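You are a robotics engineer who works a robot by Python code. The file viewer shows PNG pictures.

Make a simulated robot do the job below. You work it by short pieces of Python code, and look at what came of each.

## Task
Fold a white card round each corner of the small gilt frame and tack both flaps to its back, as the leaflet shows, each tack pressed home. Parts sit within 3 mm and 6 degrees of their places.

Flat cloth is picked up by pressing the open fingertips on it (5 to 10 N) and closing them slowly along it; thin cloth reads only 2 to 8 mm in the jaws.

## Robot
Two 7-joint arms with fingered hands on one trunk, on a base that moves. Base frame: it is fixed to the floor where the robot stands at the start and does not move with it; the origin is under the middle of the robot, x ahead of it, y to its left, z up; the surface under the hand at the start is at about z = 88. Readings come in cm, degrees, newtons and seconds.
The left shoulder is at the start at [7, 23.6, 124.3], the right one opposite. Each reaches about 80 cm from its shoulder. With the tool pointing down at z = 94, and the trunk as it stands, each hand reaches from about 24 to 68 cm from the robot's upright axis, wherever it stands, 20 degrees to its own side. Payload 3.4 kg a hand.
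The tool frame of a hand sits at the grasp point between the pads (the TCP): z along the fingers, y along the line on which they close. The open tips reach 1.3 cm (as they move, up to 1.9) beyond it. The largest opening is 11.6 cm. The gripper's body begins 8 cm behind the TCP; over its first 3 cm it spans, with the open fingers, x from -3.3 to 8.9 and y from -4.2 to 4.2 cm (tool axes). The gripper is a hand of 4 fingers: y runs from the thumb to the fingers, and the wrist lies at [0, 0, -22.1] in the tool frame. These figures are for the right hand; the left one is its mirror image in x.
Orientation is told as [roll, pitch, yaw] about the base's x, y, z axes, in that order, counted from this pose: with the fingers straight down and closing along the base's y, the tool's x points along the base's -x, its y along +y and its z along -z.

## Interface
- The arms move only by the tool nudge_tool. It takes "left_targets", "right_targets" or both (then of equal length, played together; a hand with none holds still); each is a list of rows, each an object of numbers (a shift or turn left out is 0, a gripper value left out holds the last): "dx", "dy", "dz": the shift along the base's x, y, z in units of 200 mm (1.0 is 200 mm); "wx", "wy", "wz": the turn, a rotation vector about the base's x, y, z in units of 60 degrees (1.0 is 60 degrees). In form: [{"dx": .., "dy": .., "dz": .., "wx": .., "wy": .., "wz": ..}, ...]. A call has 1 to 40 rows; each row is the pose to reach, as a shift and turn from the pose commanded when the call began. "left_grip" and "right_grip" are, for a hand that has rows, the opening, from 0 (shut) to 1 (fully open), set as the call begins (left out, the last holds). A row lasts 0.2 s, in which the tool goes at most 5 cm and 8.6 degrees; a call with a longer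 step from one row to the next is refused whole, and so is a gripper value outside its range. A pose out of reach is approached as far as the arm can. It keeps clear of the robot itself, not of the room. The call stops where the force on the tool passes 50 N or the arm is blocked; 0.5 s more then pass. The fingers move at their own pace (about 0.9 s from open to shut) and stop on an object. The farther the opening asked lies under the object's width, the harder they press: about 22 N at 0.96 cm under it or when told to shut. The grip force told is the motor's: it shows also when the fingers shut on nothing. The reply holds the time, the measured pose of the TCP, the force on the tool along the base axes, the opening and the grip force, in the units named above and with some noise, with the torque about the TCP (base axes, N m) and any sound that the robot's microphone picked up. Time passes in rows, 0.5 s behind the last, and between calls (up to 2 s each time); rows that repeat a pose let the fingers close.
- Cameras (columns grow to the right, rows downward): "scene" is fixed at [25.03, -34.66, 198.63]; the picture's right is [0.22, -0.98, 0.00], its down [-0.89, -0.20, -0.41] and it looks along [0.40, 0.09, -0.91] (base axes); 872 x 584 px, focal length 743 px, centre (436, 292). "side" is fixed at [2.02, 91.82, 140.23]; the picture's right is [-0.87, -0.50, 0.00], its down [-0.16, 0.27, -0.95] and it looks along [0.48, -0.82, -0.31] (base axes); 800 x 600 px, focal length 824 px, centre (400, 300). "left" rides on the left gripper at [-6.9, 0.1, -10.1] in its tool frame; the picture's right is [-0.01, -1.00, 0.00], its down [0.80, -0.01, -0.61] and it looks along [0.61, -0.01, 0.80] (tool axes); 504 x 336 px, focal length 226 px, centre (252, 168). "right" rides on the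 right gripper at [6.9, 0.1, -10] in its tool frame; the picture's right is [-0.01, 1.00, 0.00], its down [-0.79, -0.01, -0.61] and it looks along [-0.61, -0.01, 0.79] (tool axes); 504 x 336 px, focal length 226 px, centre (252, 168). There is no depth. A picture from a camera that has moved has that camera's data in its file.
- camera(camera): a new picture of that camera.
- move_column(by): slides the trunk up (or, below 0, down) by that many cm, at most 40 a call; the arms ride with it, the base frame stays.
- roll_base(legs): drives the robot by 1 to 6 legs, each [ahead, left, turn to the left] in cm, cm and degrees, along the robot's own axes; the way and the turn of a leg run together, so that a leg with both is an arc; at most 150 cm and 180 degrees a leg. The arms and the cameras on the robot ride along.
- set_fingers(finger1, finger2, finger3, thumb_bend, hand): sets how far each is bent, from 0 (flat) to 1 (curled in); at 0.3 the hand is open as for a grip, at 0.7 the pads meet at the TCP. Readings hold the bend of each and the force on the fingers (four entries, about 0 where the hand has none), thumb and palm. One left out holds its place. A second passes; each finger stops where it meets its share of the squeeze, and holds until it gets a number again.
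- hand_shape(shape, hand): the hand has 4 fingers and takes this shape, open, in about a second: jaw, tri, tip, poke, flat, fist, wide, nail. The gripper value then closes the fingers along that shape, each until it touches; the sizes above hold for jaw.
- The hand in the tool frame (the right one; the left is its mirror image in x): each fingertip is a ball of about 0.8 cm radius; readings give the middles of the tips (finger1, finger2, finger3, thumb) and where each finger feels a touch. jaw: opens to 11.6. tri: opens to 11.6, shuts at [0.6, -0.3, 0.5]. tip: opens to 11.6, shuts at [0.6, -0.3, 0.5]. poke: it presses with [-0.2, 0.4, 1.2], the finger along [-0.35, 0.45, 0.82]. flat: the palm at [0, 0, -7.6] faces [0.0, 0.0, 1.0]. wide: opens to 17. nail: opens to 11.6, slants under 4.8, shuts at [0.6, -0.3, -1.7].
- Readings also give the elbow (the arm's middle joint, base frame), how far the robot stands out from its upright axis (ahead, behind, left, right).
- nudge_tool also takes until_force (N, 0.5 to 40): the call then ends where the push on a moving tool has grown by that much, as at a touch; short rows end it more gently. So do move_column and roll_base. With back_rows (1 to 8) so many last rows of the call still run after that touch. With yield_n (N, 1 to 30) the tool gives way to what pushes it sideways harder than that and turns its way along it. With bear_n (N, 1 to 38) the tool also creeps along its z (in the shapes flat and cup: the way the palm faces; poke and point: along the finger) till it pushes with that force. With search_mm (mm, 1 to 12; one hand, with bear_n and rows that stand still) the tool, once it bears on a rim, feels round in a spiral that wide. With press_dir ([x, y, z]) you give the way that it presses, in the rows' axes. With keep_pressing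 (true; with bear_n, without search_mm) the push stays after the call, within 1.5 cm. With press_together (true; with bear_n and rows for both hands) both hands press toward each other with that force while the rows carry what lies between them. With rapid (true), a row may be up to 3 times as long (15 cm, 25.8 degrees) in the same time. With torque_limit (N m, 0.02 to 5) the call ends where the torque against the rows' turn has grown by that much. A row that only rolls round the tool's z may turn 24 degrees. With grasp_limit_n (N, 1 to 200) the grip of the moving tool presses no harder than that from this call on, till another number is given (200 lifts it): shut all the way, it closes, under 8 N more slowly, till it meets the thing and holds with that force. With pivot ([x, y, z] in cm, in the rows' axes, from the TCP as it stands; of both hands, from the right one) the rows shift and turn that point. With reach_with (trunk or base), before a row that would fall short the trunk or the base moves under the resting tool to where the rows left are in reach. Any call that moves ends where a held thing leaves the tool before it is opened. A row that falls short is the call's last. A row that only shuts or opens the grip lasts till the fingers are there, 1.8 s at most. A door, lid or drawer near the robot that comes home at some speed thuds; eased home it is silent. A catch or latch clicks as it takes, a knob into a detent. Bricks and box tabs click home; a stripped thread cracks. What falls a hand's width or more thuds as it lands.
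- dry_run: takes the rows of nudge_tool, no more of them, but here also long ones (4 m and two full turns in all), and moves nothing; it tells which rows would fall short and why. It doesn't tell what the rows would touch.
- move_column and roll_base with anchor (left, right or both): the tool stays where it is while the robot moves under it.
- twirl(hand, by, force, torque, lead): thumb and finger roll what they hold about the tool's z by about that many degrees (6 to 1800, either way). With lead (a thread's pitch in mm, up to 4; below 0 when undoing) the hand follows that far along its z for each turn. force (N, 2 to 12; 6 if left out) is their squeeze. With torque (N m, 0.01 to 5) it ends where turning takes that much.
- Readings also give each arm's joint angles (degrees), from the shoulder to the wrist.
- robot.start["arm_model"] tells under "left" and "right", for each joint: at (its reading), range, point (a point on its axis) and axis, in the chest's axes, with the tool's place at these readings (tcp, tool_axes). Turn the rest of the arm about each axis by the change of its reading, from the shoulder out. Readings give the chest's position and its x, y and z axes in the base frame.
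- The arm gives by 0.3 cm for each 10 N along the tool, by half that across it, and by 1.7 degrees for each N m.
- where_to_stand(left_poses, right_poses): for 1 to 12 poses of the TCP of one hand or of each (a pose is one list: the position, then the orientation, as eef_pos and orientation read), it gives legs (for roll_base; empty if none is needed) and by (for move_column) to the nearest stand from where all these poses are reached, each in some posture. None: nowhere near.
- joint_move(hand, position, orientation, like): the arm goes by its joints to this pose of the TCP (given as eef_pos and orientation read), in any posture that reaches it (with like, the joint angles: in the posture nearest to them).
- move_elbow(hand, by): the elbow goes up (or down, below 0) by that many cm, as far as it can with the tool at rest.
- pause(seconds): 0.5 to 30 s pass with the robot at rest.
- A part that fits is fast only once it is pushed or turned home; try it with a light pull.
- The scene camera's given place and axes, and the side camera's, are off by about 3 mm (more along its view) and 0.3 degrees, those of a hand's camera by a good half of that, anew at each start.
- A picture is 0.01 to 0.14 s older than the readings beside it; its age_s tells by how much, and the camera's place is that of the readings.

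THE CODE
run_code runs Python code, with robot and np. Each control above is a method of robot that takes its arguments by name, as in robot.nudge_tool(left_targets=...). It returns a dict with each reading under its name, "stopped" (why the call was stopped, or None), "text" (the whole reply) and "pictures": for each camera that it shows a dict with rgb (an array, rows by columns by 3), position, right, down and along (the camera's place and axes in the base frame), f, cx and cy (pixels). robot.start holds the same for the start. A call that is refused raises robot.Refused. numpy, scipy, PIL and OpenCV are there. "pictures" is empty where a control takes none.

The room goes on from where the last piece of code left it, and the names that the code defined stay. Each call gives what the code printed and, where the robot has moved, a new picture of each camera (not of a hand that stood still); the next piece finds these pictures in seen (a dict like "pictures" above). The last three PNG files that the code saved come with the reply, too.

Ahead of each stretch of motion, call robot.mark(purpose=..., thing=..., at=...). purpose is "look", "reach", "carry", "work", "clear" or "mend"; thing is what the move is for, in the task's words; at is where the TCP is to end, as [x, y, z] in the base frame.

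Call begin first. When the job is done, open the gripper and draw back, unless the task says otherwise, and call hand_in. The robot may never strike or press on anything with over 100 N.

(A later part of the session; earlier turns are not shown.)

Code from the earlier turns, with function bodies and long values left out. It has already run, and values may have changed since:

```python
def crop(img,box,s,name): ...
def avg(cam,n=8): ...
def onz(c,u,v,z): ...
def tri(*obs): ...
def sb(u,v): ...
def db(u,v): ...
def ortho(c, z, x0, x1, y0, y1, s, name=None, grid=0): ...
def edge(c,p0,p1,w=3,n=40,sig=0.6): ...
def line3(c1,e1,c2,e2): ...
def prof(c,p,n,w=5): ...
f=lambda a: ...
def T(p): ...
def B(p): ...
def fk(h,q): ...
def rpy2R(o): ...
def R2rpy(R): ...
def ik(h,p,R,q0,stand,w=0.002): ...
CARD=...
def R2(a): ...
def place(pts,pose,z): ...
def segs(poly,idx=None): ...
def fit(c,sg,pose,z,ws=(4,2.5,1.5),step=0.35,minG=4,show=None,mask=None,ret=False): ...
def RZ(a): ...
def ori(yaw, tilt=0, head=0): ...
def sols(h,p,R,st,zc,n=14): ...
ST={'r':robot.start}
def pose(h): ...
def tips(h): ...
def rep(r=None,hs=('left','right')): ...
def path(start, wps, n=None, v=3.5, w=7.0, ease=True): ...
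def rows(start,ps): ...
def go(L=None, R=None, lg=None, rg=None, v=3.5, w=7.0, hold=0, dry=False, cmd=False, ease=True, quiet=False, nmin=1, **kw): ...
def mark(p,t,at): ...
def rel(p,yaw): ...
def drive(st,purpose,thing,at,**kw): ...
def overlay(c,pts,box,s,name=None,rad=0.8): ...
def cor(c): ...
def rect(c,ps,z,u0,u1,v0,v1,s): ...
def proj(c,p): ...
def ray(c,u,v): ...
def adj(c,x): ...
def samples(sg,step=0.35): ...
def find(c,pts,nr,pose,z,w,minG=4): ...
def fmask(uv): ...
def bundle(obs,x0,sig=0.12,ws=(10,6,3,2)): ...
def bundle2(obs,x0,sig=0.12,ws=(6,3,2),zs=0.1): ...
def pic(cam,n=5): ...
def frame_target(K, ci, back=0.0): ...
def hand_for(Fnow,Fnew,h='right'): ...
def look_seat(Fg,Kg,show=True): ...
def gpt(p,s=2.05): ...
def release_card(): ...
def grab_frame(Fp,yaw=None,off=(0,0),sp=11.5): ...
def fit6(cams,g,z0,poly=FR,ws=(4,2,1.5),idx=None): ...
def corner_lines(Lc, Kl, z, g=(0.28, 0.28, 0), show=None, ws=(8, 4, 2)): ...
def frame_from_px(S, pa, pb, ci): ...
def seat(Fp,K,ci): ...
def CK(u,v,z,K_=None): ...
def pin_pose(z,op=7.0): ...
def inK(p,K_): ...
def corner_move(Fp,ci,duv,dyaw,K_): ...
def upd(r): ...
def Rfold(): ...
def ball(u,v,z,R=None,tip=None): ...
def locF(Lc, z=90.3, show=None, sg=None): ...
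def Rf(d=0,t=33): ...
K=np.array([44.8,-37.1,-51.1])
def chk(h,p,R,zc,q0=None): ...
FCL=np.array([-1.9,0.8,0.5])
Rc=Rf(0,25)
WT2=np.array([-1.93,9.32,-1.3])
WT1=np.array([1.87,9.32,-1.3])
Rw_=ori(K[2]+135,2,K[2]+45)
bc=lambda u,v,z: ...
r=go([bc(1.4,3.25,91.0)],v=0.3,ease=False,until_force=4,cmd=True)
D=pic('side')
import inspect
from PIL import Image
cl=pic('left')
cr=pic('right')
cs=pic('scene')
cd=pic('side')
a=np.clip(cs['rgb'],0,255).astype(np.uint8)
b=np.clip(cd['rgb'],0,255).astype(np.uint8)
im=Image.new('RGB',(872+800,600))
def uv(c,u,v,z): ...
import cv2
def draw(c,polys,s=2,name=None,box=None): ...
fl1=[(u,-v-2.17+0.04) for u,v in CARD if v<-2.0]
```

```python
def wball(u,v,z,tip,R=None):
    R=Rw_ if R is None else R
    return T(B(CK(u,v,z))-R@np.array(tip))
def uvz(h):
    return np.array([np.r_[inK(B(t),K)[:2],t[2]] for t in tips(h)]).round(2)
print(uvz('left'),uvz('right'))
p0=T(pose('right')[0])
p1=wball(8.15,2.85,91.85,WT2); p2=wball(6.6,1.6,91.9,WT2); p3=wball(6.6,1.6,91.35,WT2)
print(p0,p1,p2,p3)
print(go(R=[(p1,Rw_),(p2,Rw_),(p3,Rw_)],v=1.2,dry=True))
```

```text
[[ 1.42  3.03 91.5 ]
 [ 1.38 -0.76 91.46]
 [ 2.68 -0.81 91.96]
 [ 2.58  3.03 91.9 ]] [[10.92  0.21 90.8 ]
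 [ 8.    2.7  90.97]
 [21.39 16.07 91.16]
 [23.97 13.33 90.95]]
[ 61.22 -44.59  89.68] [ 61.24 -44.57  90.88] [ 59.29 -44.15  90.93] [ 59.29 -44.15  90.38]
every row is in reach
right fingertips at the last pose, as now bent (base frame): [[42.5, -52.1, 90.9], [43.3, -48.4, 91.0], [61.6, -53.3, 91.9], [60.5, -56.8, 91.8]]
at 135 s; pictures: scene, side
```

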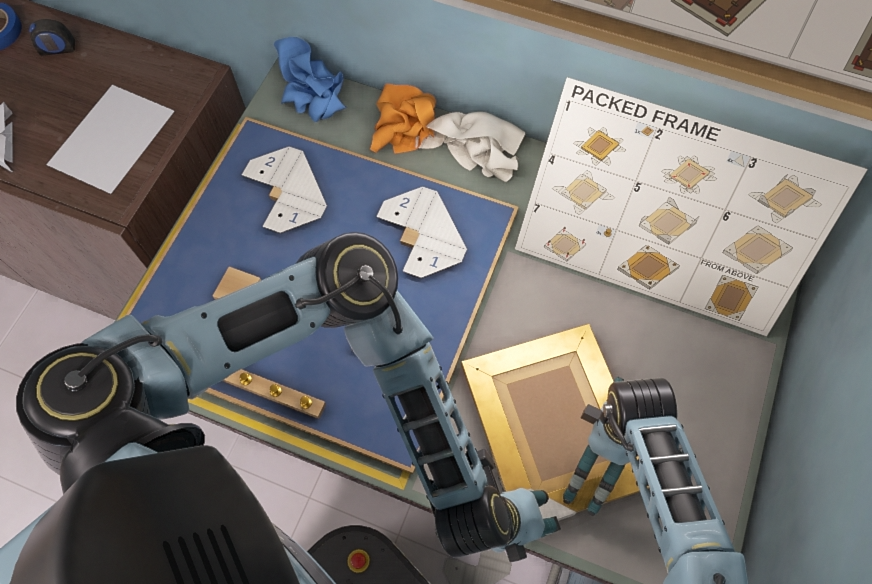

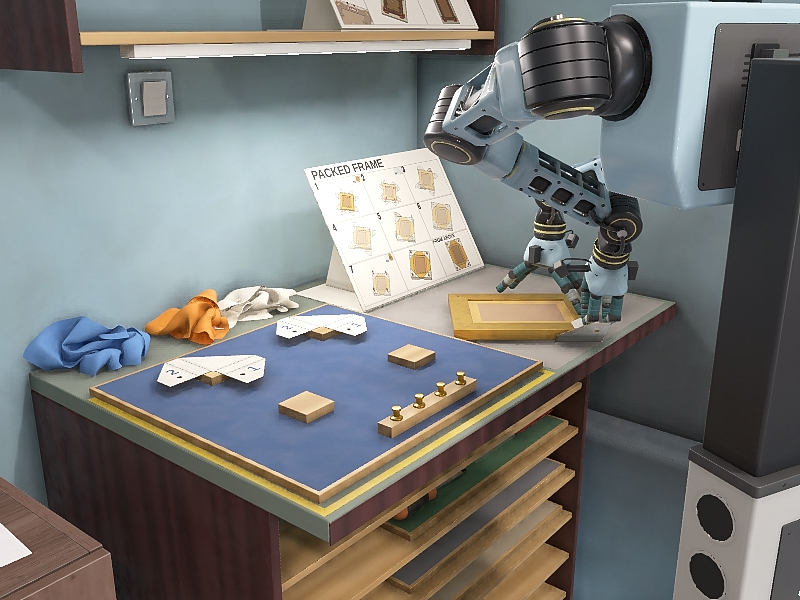

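```python
p1=wball(8.0,2.7,91.85,WT2); p2=wball(6.75,1.55,91.9,WT2); p3=wball(6.75,1.55,91.35,WT2)
mark('work','flap 1 of the first card',p3)
r=go(R=[(p1,Rw_),(p2,Rw_),(p3,Rw_)],v=1.2,quiet=True)
print(uvz('right'),ST['r']['right_wrist_force'],ST['r']['stopped'])
r=robot.nudge_tool(right_targets=[{}]*4,bear_n=6,keep_pressing=True); upd(r)
print(r['text'])
print(uvz('left'),uvz('right'))
```

```text
[[ 9.6  -0.96 91.08]
 [ 6.68  1.52 91.24]
 [20.05 14.89 92.06]
 [22.65 12.15 91.85]] [2.3, -0.3, 3.1] None
clock: 137.7
left_eef_pos: [40.65, -44.44, 92.1]
left_orientation: [-24.9, 0.2, 30.0]
left_wrist_force: [-0.8, 0.3, 2.3]
left_mean force: [-0.89, 0.01, 2.19]
left_torque: [0.01, 0.02, -0.02]
left_gripper_width: 0.0
left_finger_force: 2.4
left_shape: jaw
left_bend: [0.71, 0.71, 0.7, 0.7]
left_finger forces: [0.1, 0.0, 0.1, 0.1, 0.1, 0.1]
left_fingertips: [[-1.91, 0.69, 0.55], [1.89, 0.62, 0.43], [1.93, -0.77, 0.52], [-1.91, -0.64, 0.51]]
left_joint angles: [74.3, 0.8, -121.3, 99.0, -141.2, 61.9, 94.9]
left_elbow: [54.76, -17.72, 127.12]
right_eef_pos: [52.03, -52.92, 90.14]
right_orientation: [-2.5, 0.0, 75.2]
right_wrist_force: [2.6, 0.2, 3.2]
right_mean force: [2.36, -0.28, 3.56]
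right_still pressing with: 6
right_torque: [0.13, 0.39, -0.06]
right_gripper_width: 16.78
right_finger_force: 0.0
right_shape: wide
right_bend: [0.0, 0.0, 0.0, 0.05]
right_finger forces: [0.0, 4.1, 0.1, 0.1, 0.1, 0.1]
right_fingertips: [[1.88, 9.23, -1.28], [-1.94, 9.53, -1.46], [-1.95, -9.39, -1.32], [1.82, -9.28, -1.11]]
right_touch: [-, [-1.93, 9.48, -0.85], -, -]
right_joint angles: [68.9, 21.6, -102.9, 72.9, -106.0, 63.1, 39.1]
right_elbow: [24.96, -60.83, 125.8]
right joints allow a turn about the tool's z of: [140.0, -210.0]
trunk travel left (down, up): [-86.6, 7.4]
robot x, y, heading: [15.67, -17.33, -33.2]
stands out: [60.6, 26.3, 30.0, 38.3]
chest position: [15.97, -17.73, 135.91]
chest axes: [[0.835, -0.5502, -0.0026], [0.5502, 0.835, 0.0004], [0.002, -0.0018, 1.0]]
[[ 1.45  3.17 91.3 ]
 [ 1.45 -0.63 91.46]
 [ 2.75 -0.67 91.96]
 [ 2.64  3.17 91.9 ]] [[ 9.66 -1.05 91.02]
 [ 6.74  1.43 91.18]
 [20.09 14.82 91.87]
 [22.69 12.08 91.65]]
at 138 s; pictures: scene, right, side
```

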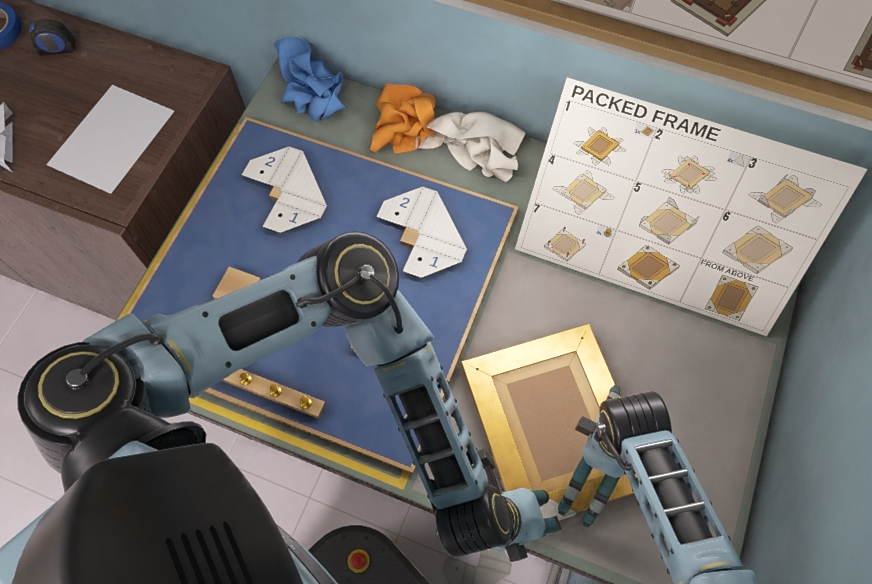

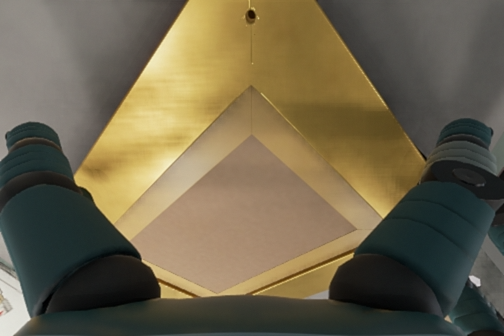

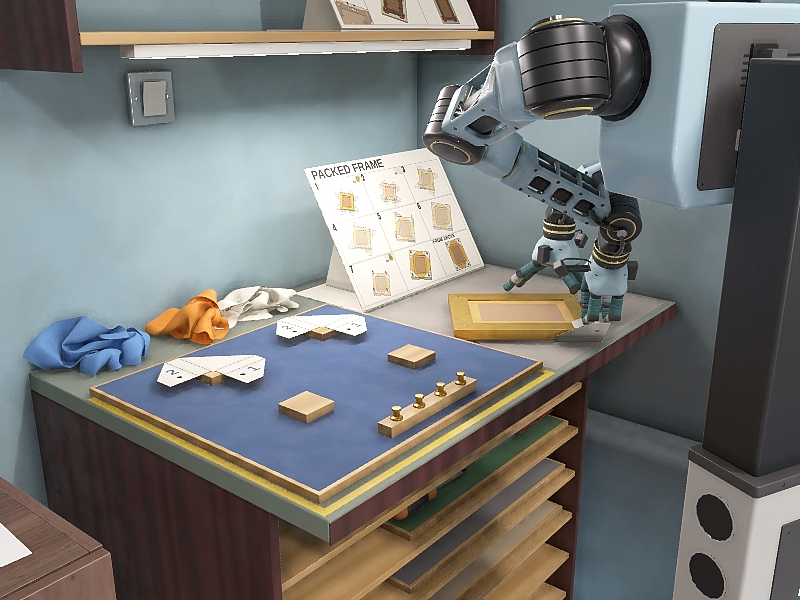

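```python
A2=[(1.0,2.8,93.0),(-1.5,2.0,95.4),(-6.3,1.4,95.4),(-8.2,1.3,94.0),(-8.1,1.3,91.9)]
P2=[(-6,1.3,91.55),(-4.5,1.3,92.45),(-2.9,1.3,93.15),(-0.3,1.3,93.35),(1.3,1.3,93.05),(2.3,1.3,92.45),(2.7,1.3,91.75)]
print(bc(*A2[0]))
LA=[(bc(*p),Rc) if not isinstance(bc(*p),tuple) else bc(*p) for p in A2]
LP=[(bc(*p),Rc) if not isinstance(bc(*p),tuple) else bc(*p) for p in P2]
go(L=LA+LP,dry=True)
cl=pic('left')
draw(cl,[([CK(u,v,90.45) for u,v in fl1],(255,0,0)),([CK(-5.4,0.38,93.3),CK(-5.4,3.62,93.3)],(0,255,0))],2,'l.png');
```

```text
(array([ 46.45, -37.71,  93.79]), array([[-0.86, -0.46,  0.21],
       [-0.5 ,  0.78, -0.37],
       [ 0.  , -0.42, -0.91]]))
at 138 s; pictures: scene, side, l.png
```

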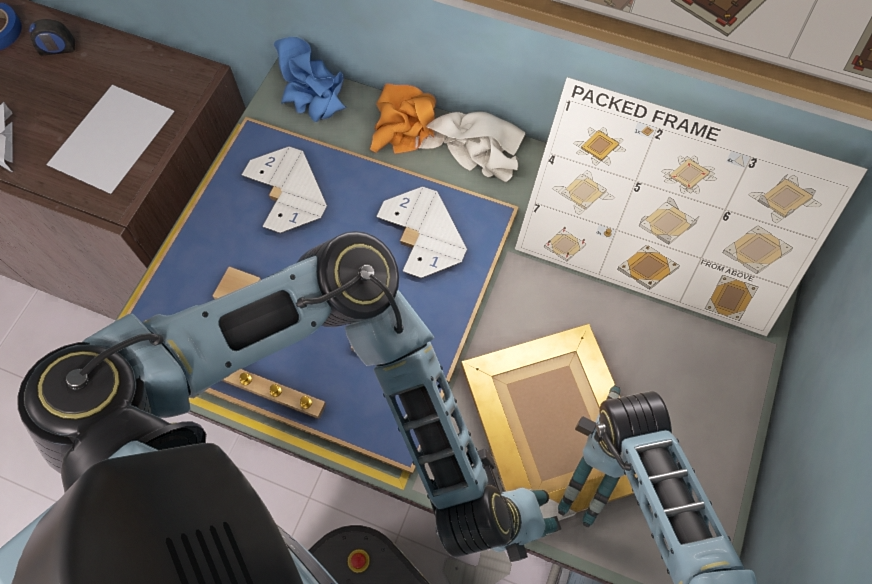

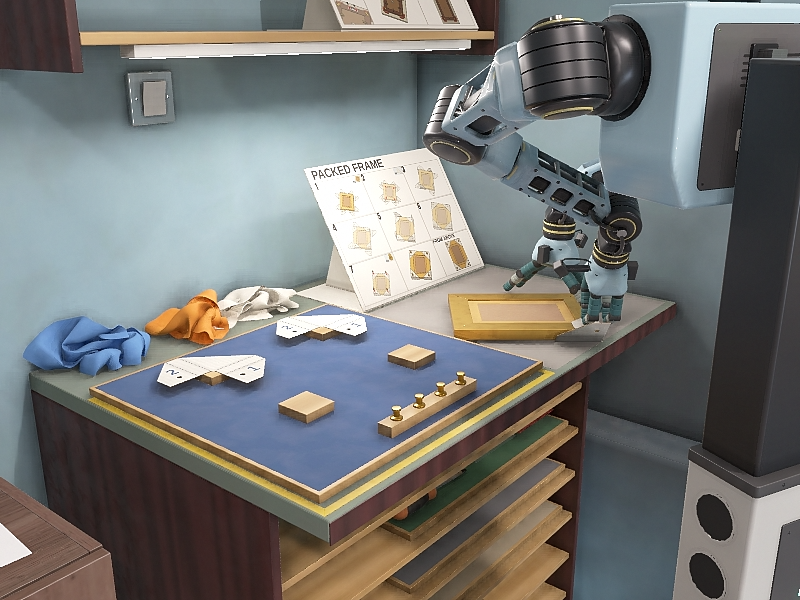

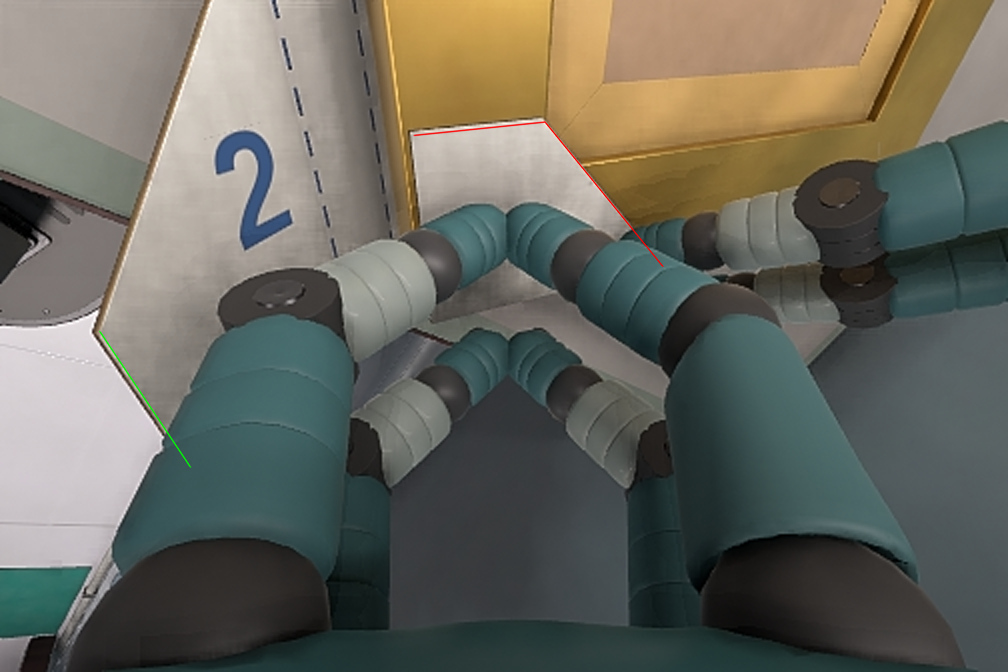

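```python
print(go(L=LA+LP,dry=True))
mark('reach','wing 2 of the first card',LA[-1][0])
go(L=LA,v=2.5,lg=0,grasp_limit_n=12,quiet=True)
print(ST['r']['stopped'],ST['r']['left_wrist_force'],ST['r']['right_wrist_force'],ST['r'].get('right_still pressing with'))
print(uvz('left'),uvz('right'))
cl=pic('left')
draw(cl,[([CK(u,v,90.45) for u,v in fl1],(255,0,0)),([CK(-5.4,0.38,93.3),CK(-5.4,3.62,93.3)],(0,255,0))],2,'l.png');
```

```text
every row is in reach
left fingertips at the last pose, as now bent (base frame): [[41.2, -45.2, 91.7], [38.0, -47.2, 91.7], [38.6, -48.2, 92.3], [41.8, -46.2, 92.2]]
None [-0.1, 0.1, -0.2] [-0.7, 0.9, 7.7] 6
[[-8.08  1.4  91.85]
 [-7.96 -2.37 92.05]
 [-6.98 -2.42 92.48]
 [-7.18  1.4  92.41]] [[ 9.63 -1.13 91.08]
 [ 6.85  1.48 91.17]
 [20.04 14.77 91.74]
 [22.64 12.03 91.52]]
at 140 s; pictures: scene, left, side, l.png
```

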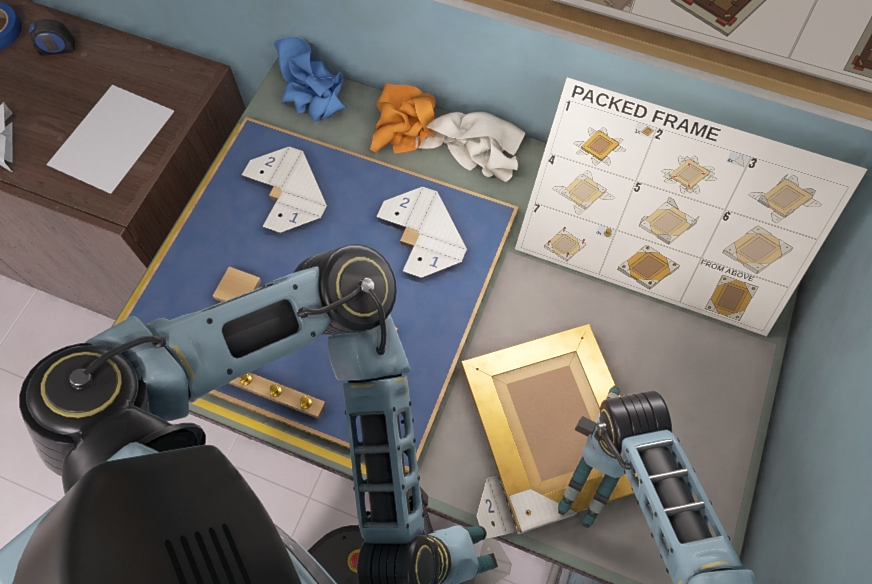

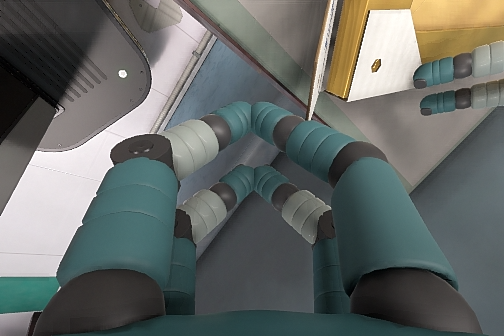

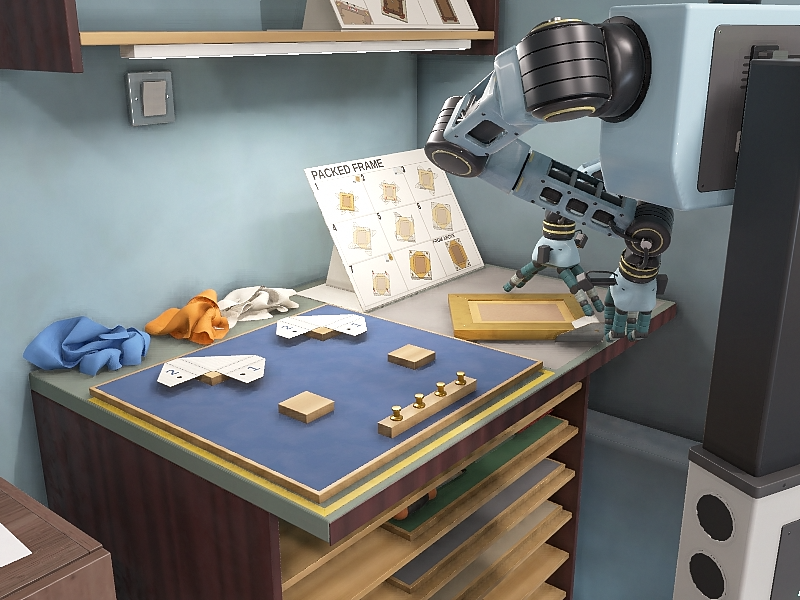

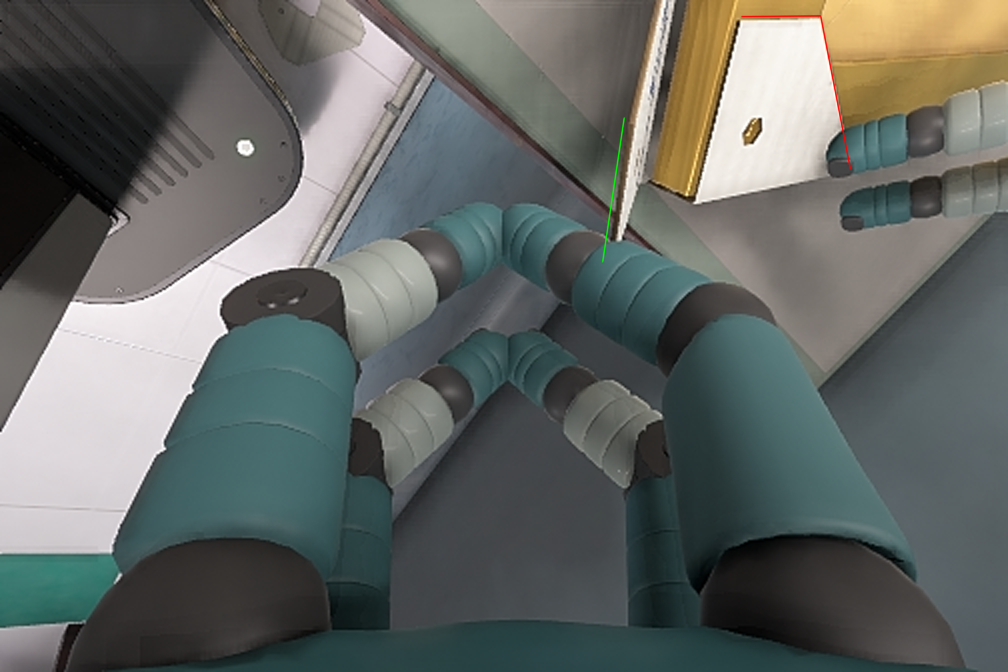

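```python
th=np.linspace(0,2*np.pi,25)
def circ(u,v,z,r): return [CK(u+r*np.cos(t),v+r*np.sin(t),z) for t in th]
draw(cl,[(circ(2.18,2.18,90.4,0.33),(255,0,0))],10,'l.png',(330,20,430,110))
cs=pic('scene')
draw(cs,[(circ(2.18,2.18,90.4,0.33),(255,0,0))],10,'s.png',(475,470,575,550));
```

```text
at 140 s; pictures: l.png, s.png
```

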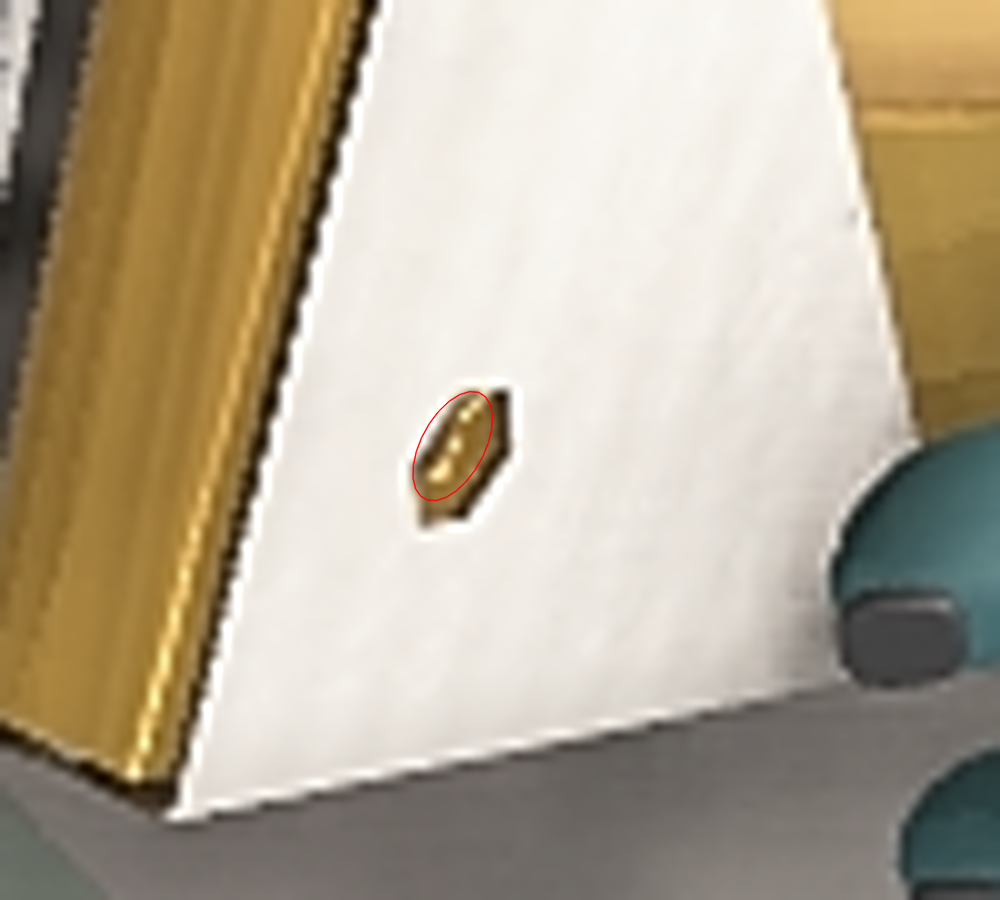

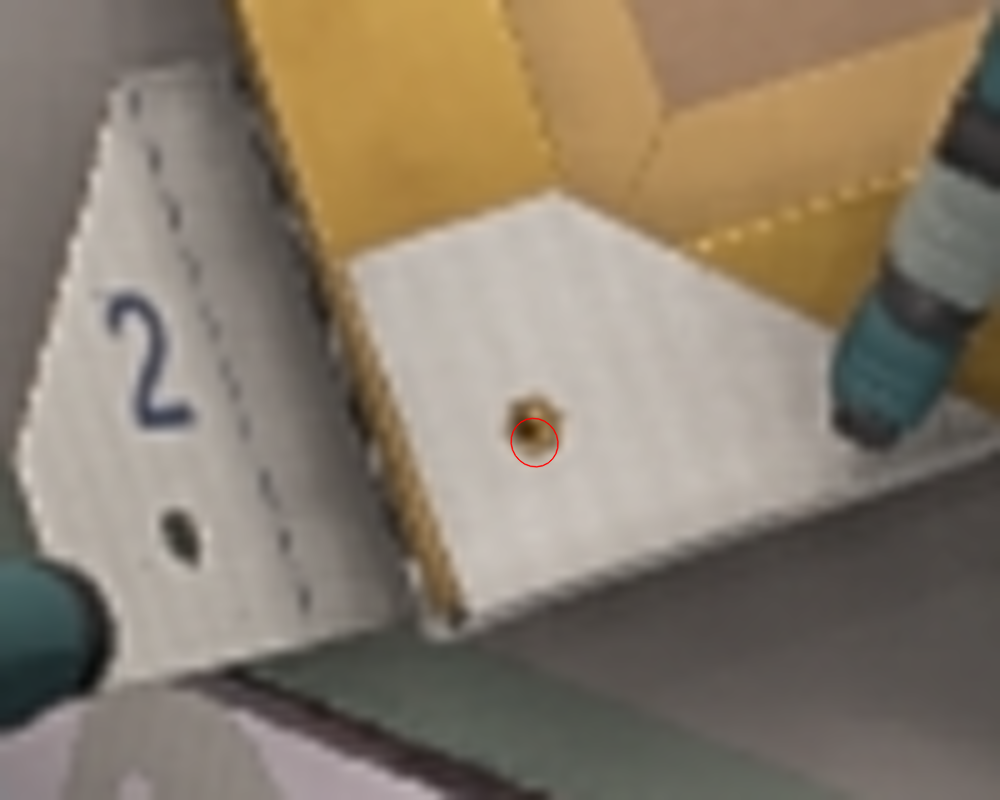

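```python
P2=[(-6.6,1.3,91.95),(-5.3,1.3,92.4),(-3.9,1.3,93.0),(-2.4,1.3,93.35),(0,1.3,93.35),(1.5,1.3,92.95),(2.4,1.3,92.35),(2.7,1.3,91.65)]
LP=[bc(*p) for p in P2]
mark('work','wing 2 of the first card',LP[-1][0])
go(L=LP,v=1.0,until_force=5,quiet=True)
print(ST['r']['stopped'],ST['r']['left_wrist_force'],ST['r']['right_wrist_force'],ST['r'].get('right_still pressing with'))
print(uvz('left'),uvz('right'))
cl=pic('left')
fl2=[(-u-2.37+0.04,v) for u,v in CARD if u<-2.0]
draw(cl,[([CK(u,v,90.45) for u,v in fl1],(255,0,0)),([CK(u,v,90.6) for u,v in fl2],(0,255,0))],2,'l.png');
```

```text
clock: 141.4
stopped in row 4 (left hand): the force on the tool changed by as much as was asked; the commanded pose now lies on the row's line, as far along as the tool got [-1.0, 1.6, 2.9] [1.6, 0.1, 3.7] 6
[[-6.87  1.27 91.91]
 [-6.72 -2.49 92.14]
 [-5.74 -2.54 92.56]
 [-6.05  1.22 92.44]] [[ 9.49 -1.03 91.1 ]
 [ 6.66  1.46 91.23]
 [19.9  14.87 91.82]
 [22.5  12.14 91.61]]
at 142 s; pictures: scene, left, side, l.png
```

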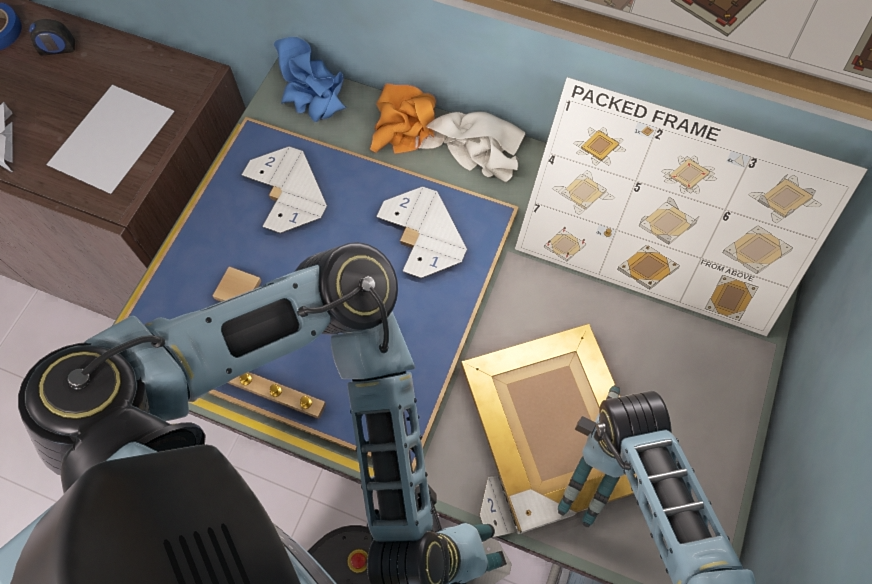

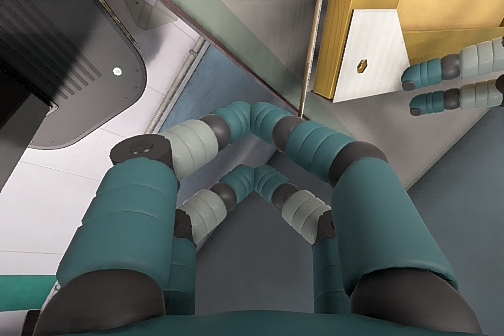

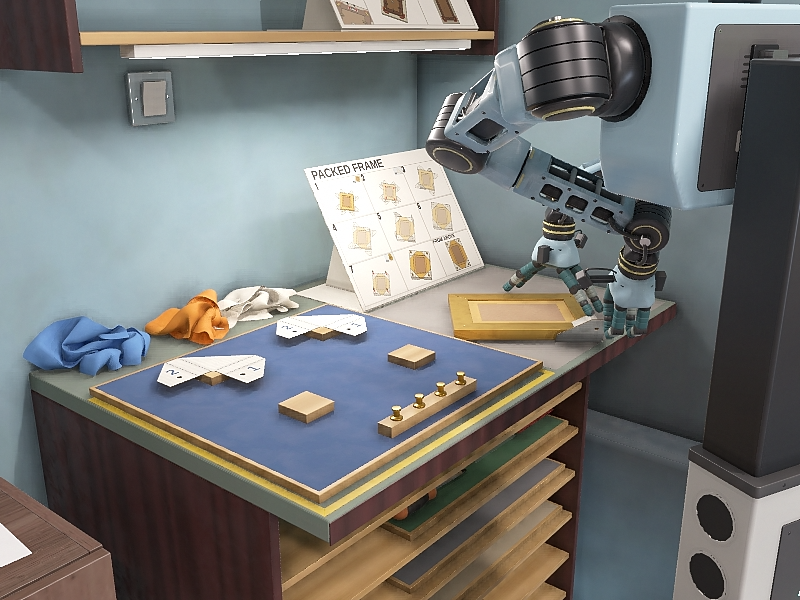

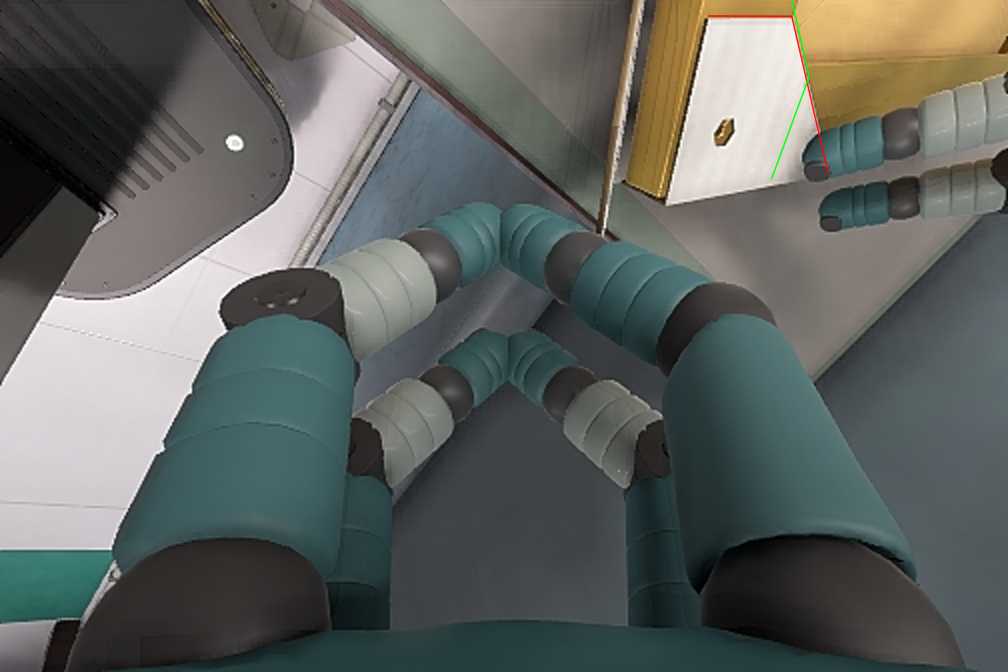

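```python
def wing2(tw,tf):
    a=np.radians(tw); b=np.radians(tf)
    c=np.array([0.04-2.41*np.cos(a),88.1+2.41*np.sin(a)]); t=c+5.13*np.array([-np.cos(b),np.sin(b)])
    return c,t
def w2poly(tw,tf):
    c,t=wing2(tw,tf)
    return [CK(0.04,0.38,88.1),CK(c[0],0.38,c[1]),CK(t[0],0.38,t[1]),CK(t[0],3.62,t[1]),CK(c[0],8.67,c[1]),CK(0.04,8.67,88.1)]
print(wing2(48,55))
draw(cl,[(w2poly(48,55),(255,0,0)),([tips('left')[3]],(0,255,0)),([tips('left')[0]],(0,255,0))],6,'l.png',(230,0,380,150));
cs=pic('scene'); cd=pic('side')
draw(cs,[(w2poly(48,55),(255,0,0))],10,'s.png',(455,470,555,560));
draw(cd,[(w2poly(48,55),(255,0,0))],10,'d.png',(545,280,655,360));
```

```text
(array([-1.57, 89.89]), array([-4.52, 94.09]))
at 142 s; pictures: l.png, s.png, d.png
```

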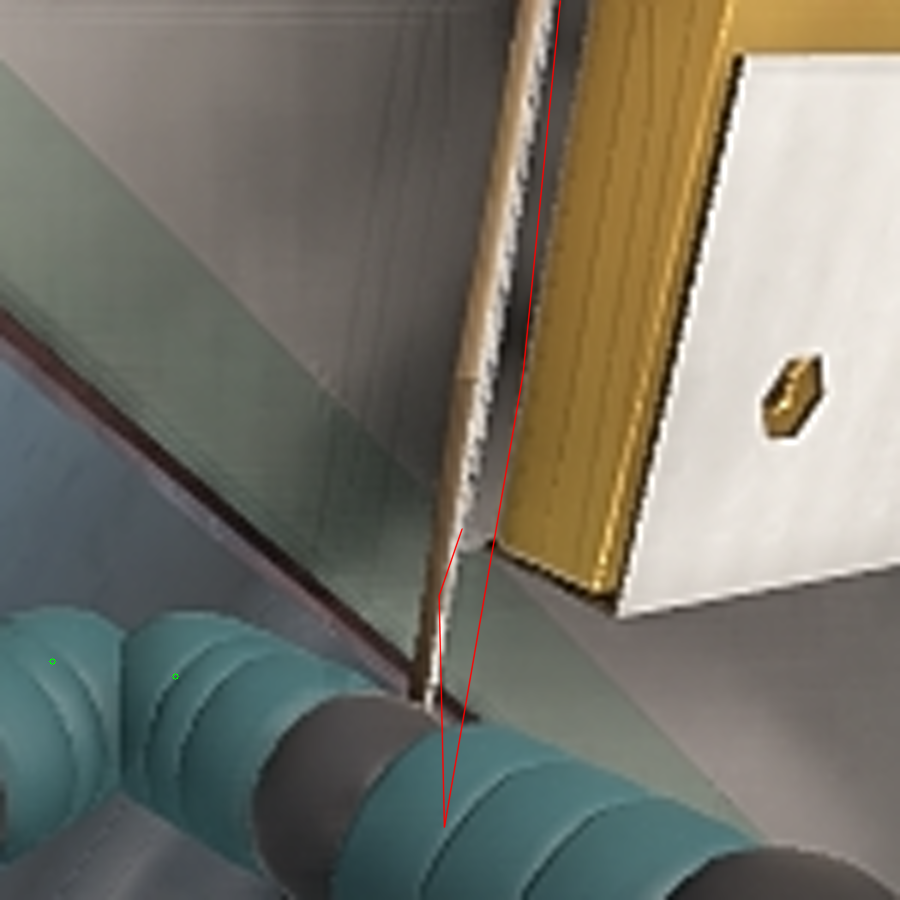

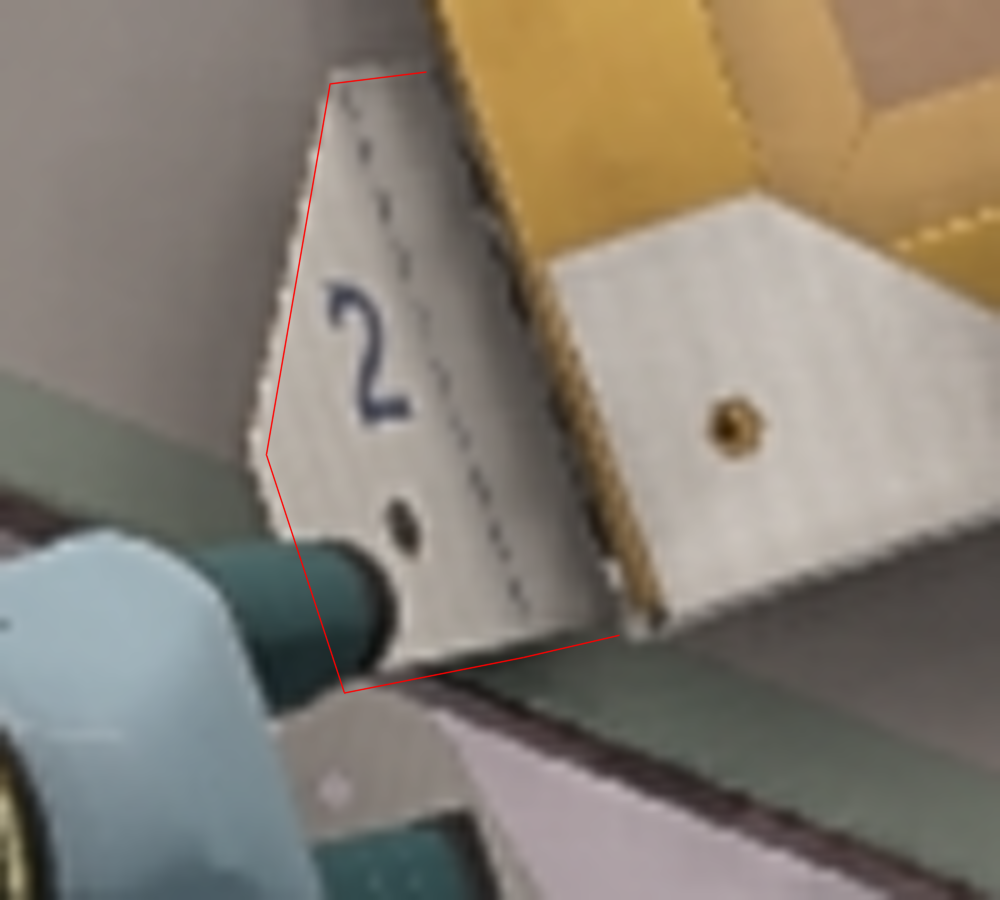

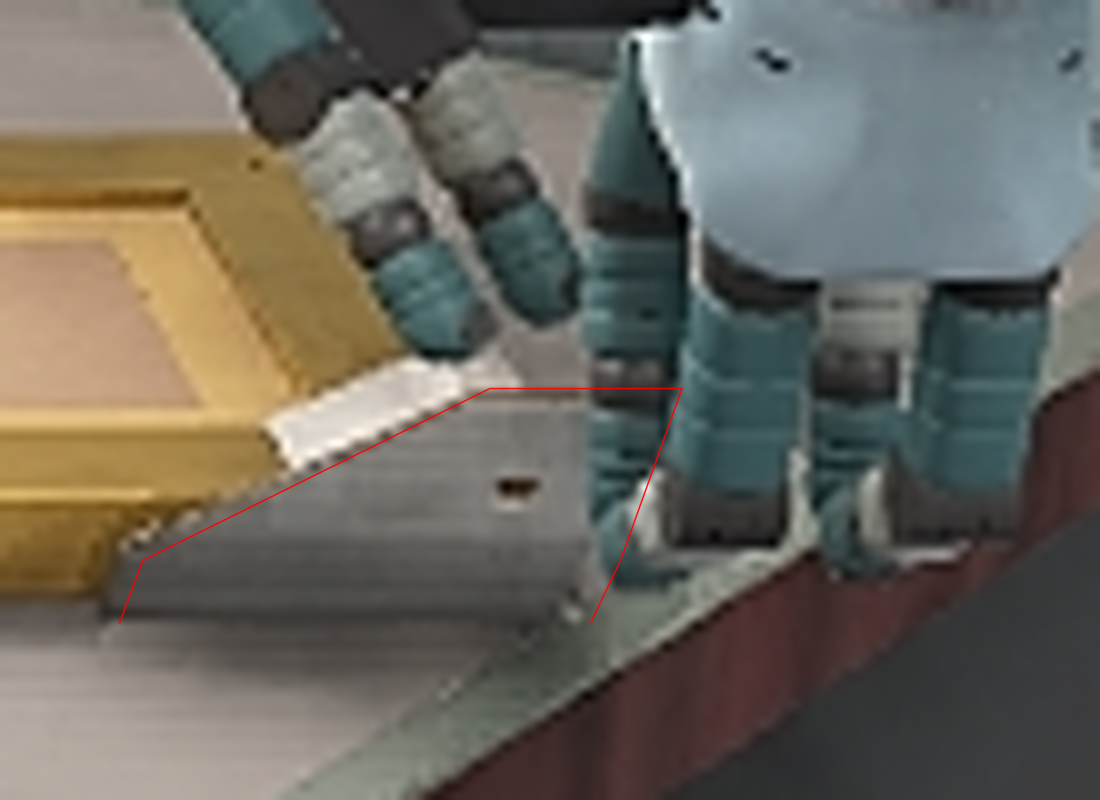

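```python
P2=[(-6.35,1.3,92.75),(-5.05,1.3,93.55),(-3.85,1.3,93.85),(-2.6,1.3,93.85),(-0.7,1.3,93.65),(0.4,1.3,93.45),(1.4,1.3,93.05),(2.3,1.3,92.4),(2.7,1.3,91.65)]
LP=[bc(*p) for p in P2]
mark('work','wing 2 of the first card',LP[-1][0])
go(L=LP,v=1.0,until_force=5,quiet=True)
def stat():
    r=ST['r']
    print('stopped:',r['stopped'],'| FL',r['left_wrist_force'],'FR',r['right_wrist_force'],'| w',r['left_gripper_width'],r['right_gripper_width'],'| clock',r['clock'])
    for l in r['text'].split('\n'):
        if 'sound' in l or 'heard' in l or 'still pressing' in l: print(l)
stat()
print(uvz('left'),uvz('right'))
cl=pic('left')
draw(cl,[([CK(u,v,90.45) for u,v in fl1],(255,0,0)),([CK(u,v,90.6) for u,v in fl2],(0,255,0))],2,'l.png');
```

```text
stopped: None | FL [0.1, 0.5, 0.0] FR [-1.1, 0.3, 7.4] | w 0.0 16.79 | clock 146.8
right_still pressing with: 6
[[ 2.75  1.42 91.54]
 [ 2.86 -2.35 91.77]
 [ 3.84 -2.41 92.19]
 [ 3.63  1.35 92.21]] [[ 9.55 -0.99 91.06]
 [ 6.72  1.5  91.07]
 [19.99 14.89 91.72]
 [22.59 12.15 91.51]]
at 147 s; pictures: scene, left, side, l.png
```

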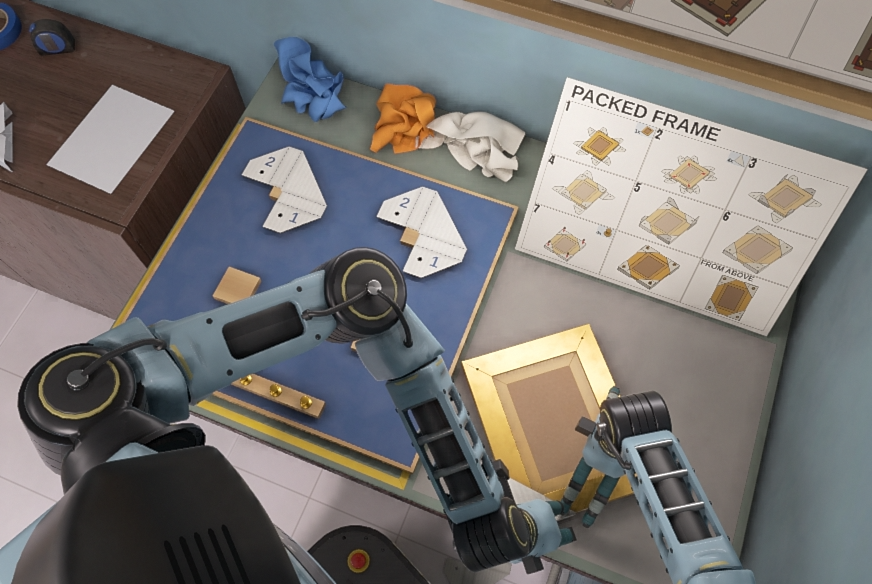

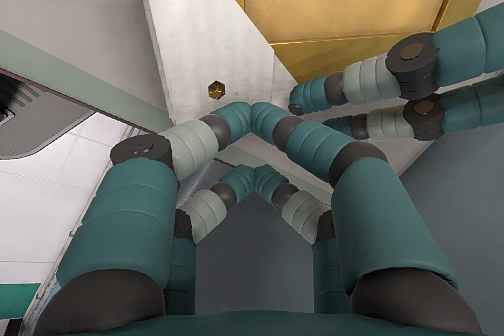

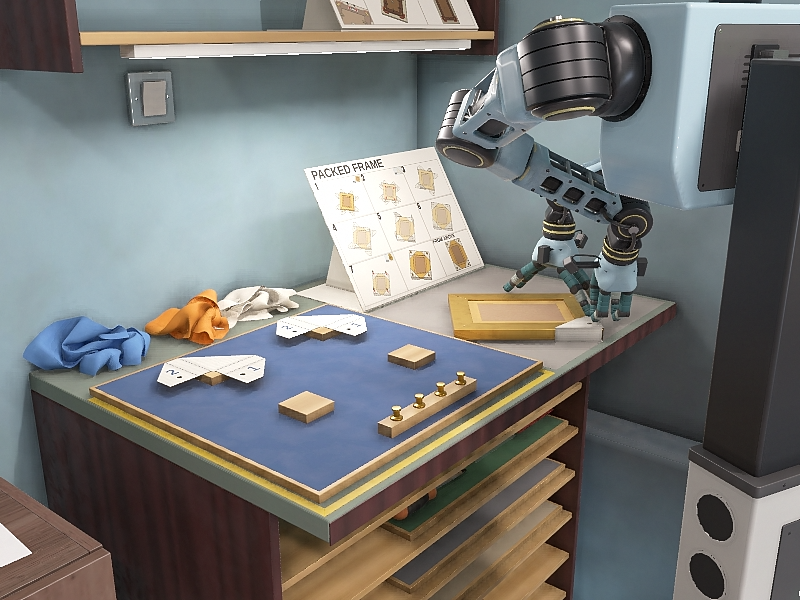

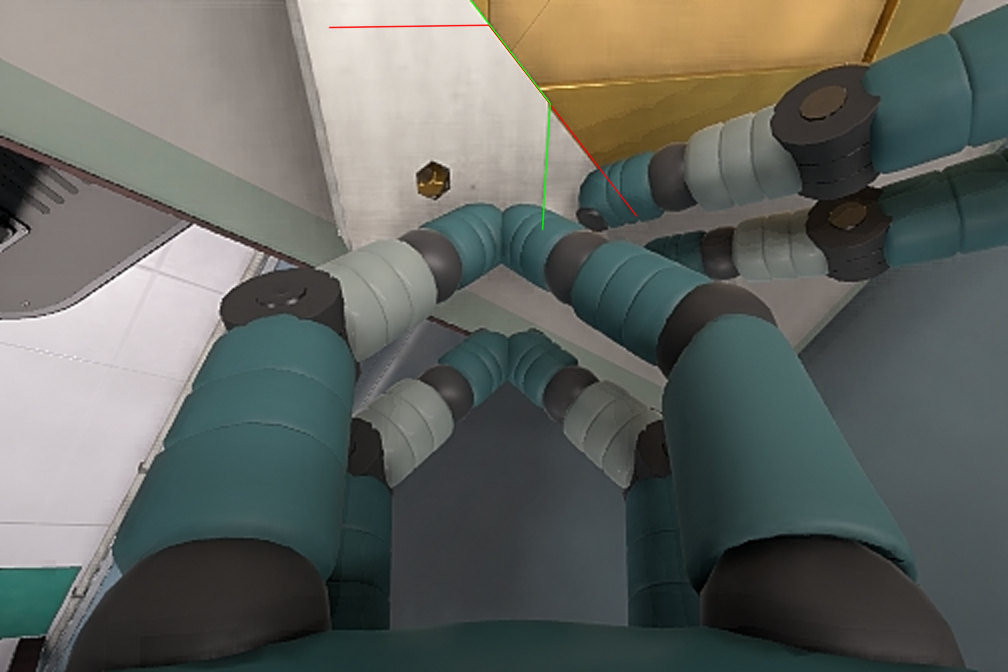

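```python
r=robot.nudge_tool(left_targets=[{}]*5,bear_n=5,press_dir=[0,0,-1],keep_pressing=True); upd(r); stat()
print(uvz('left'),uvz('right'))
cl=pic('left')
draw(cl,[(circ(2.18,2.18,90.55,0.33),(255,0,0))],10,'l.png',(170,45,270,135));
RS=[wball(9.75,-0.85,92.0,WT1),wball(6.6,3.6,92.3,WT1),wball(3.0,6.0,92.2,WT1),wball(2.0,6.2,91.9,WT1),wball(2.0,6.2,91.45,WT1)]
print(go(R=[(p,Rw_) for p in RS],v=2,dry=True))
print(RS[-1])
```

```text
stopped: None | FL [-0.7, 0.3, 5.2] FR [0.3, -0.4, 5.0] | w 0.0 16.78 | clock 148.1
left_still pressing with: 5
right_still pressing with: 6
[[ 2.95  1.25 91.64]
 [ 3.03 -2.53 91.69]
 [ 4.01 -2.59 92.11]
 [ 3.81  1.17 92.14]] [[ 9.63 -0.98 91.07]
 [ 6.71  1.54 91.21]
 [20.04 14.91 91.8 ]
 [22.64 12.18 91.58]]
every row is in reach
right fingertips at the last pose, as now bent (base frame): [[45.0, -42.1, 91.0], [45.8, -38.4, 91.1], [64.0, -43.3, 92.0], [63.0, -46.9, 91.9]]
[ 60.39 -33.9   90.48]
at 148 s; pictures: scene, side, l.png
```

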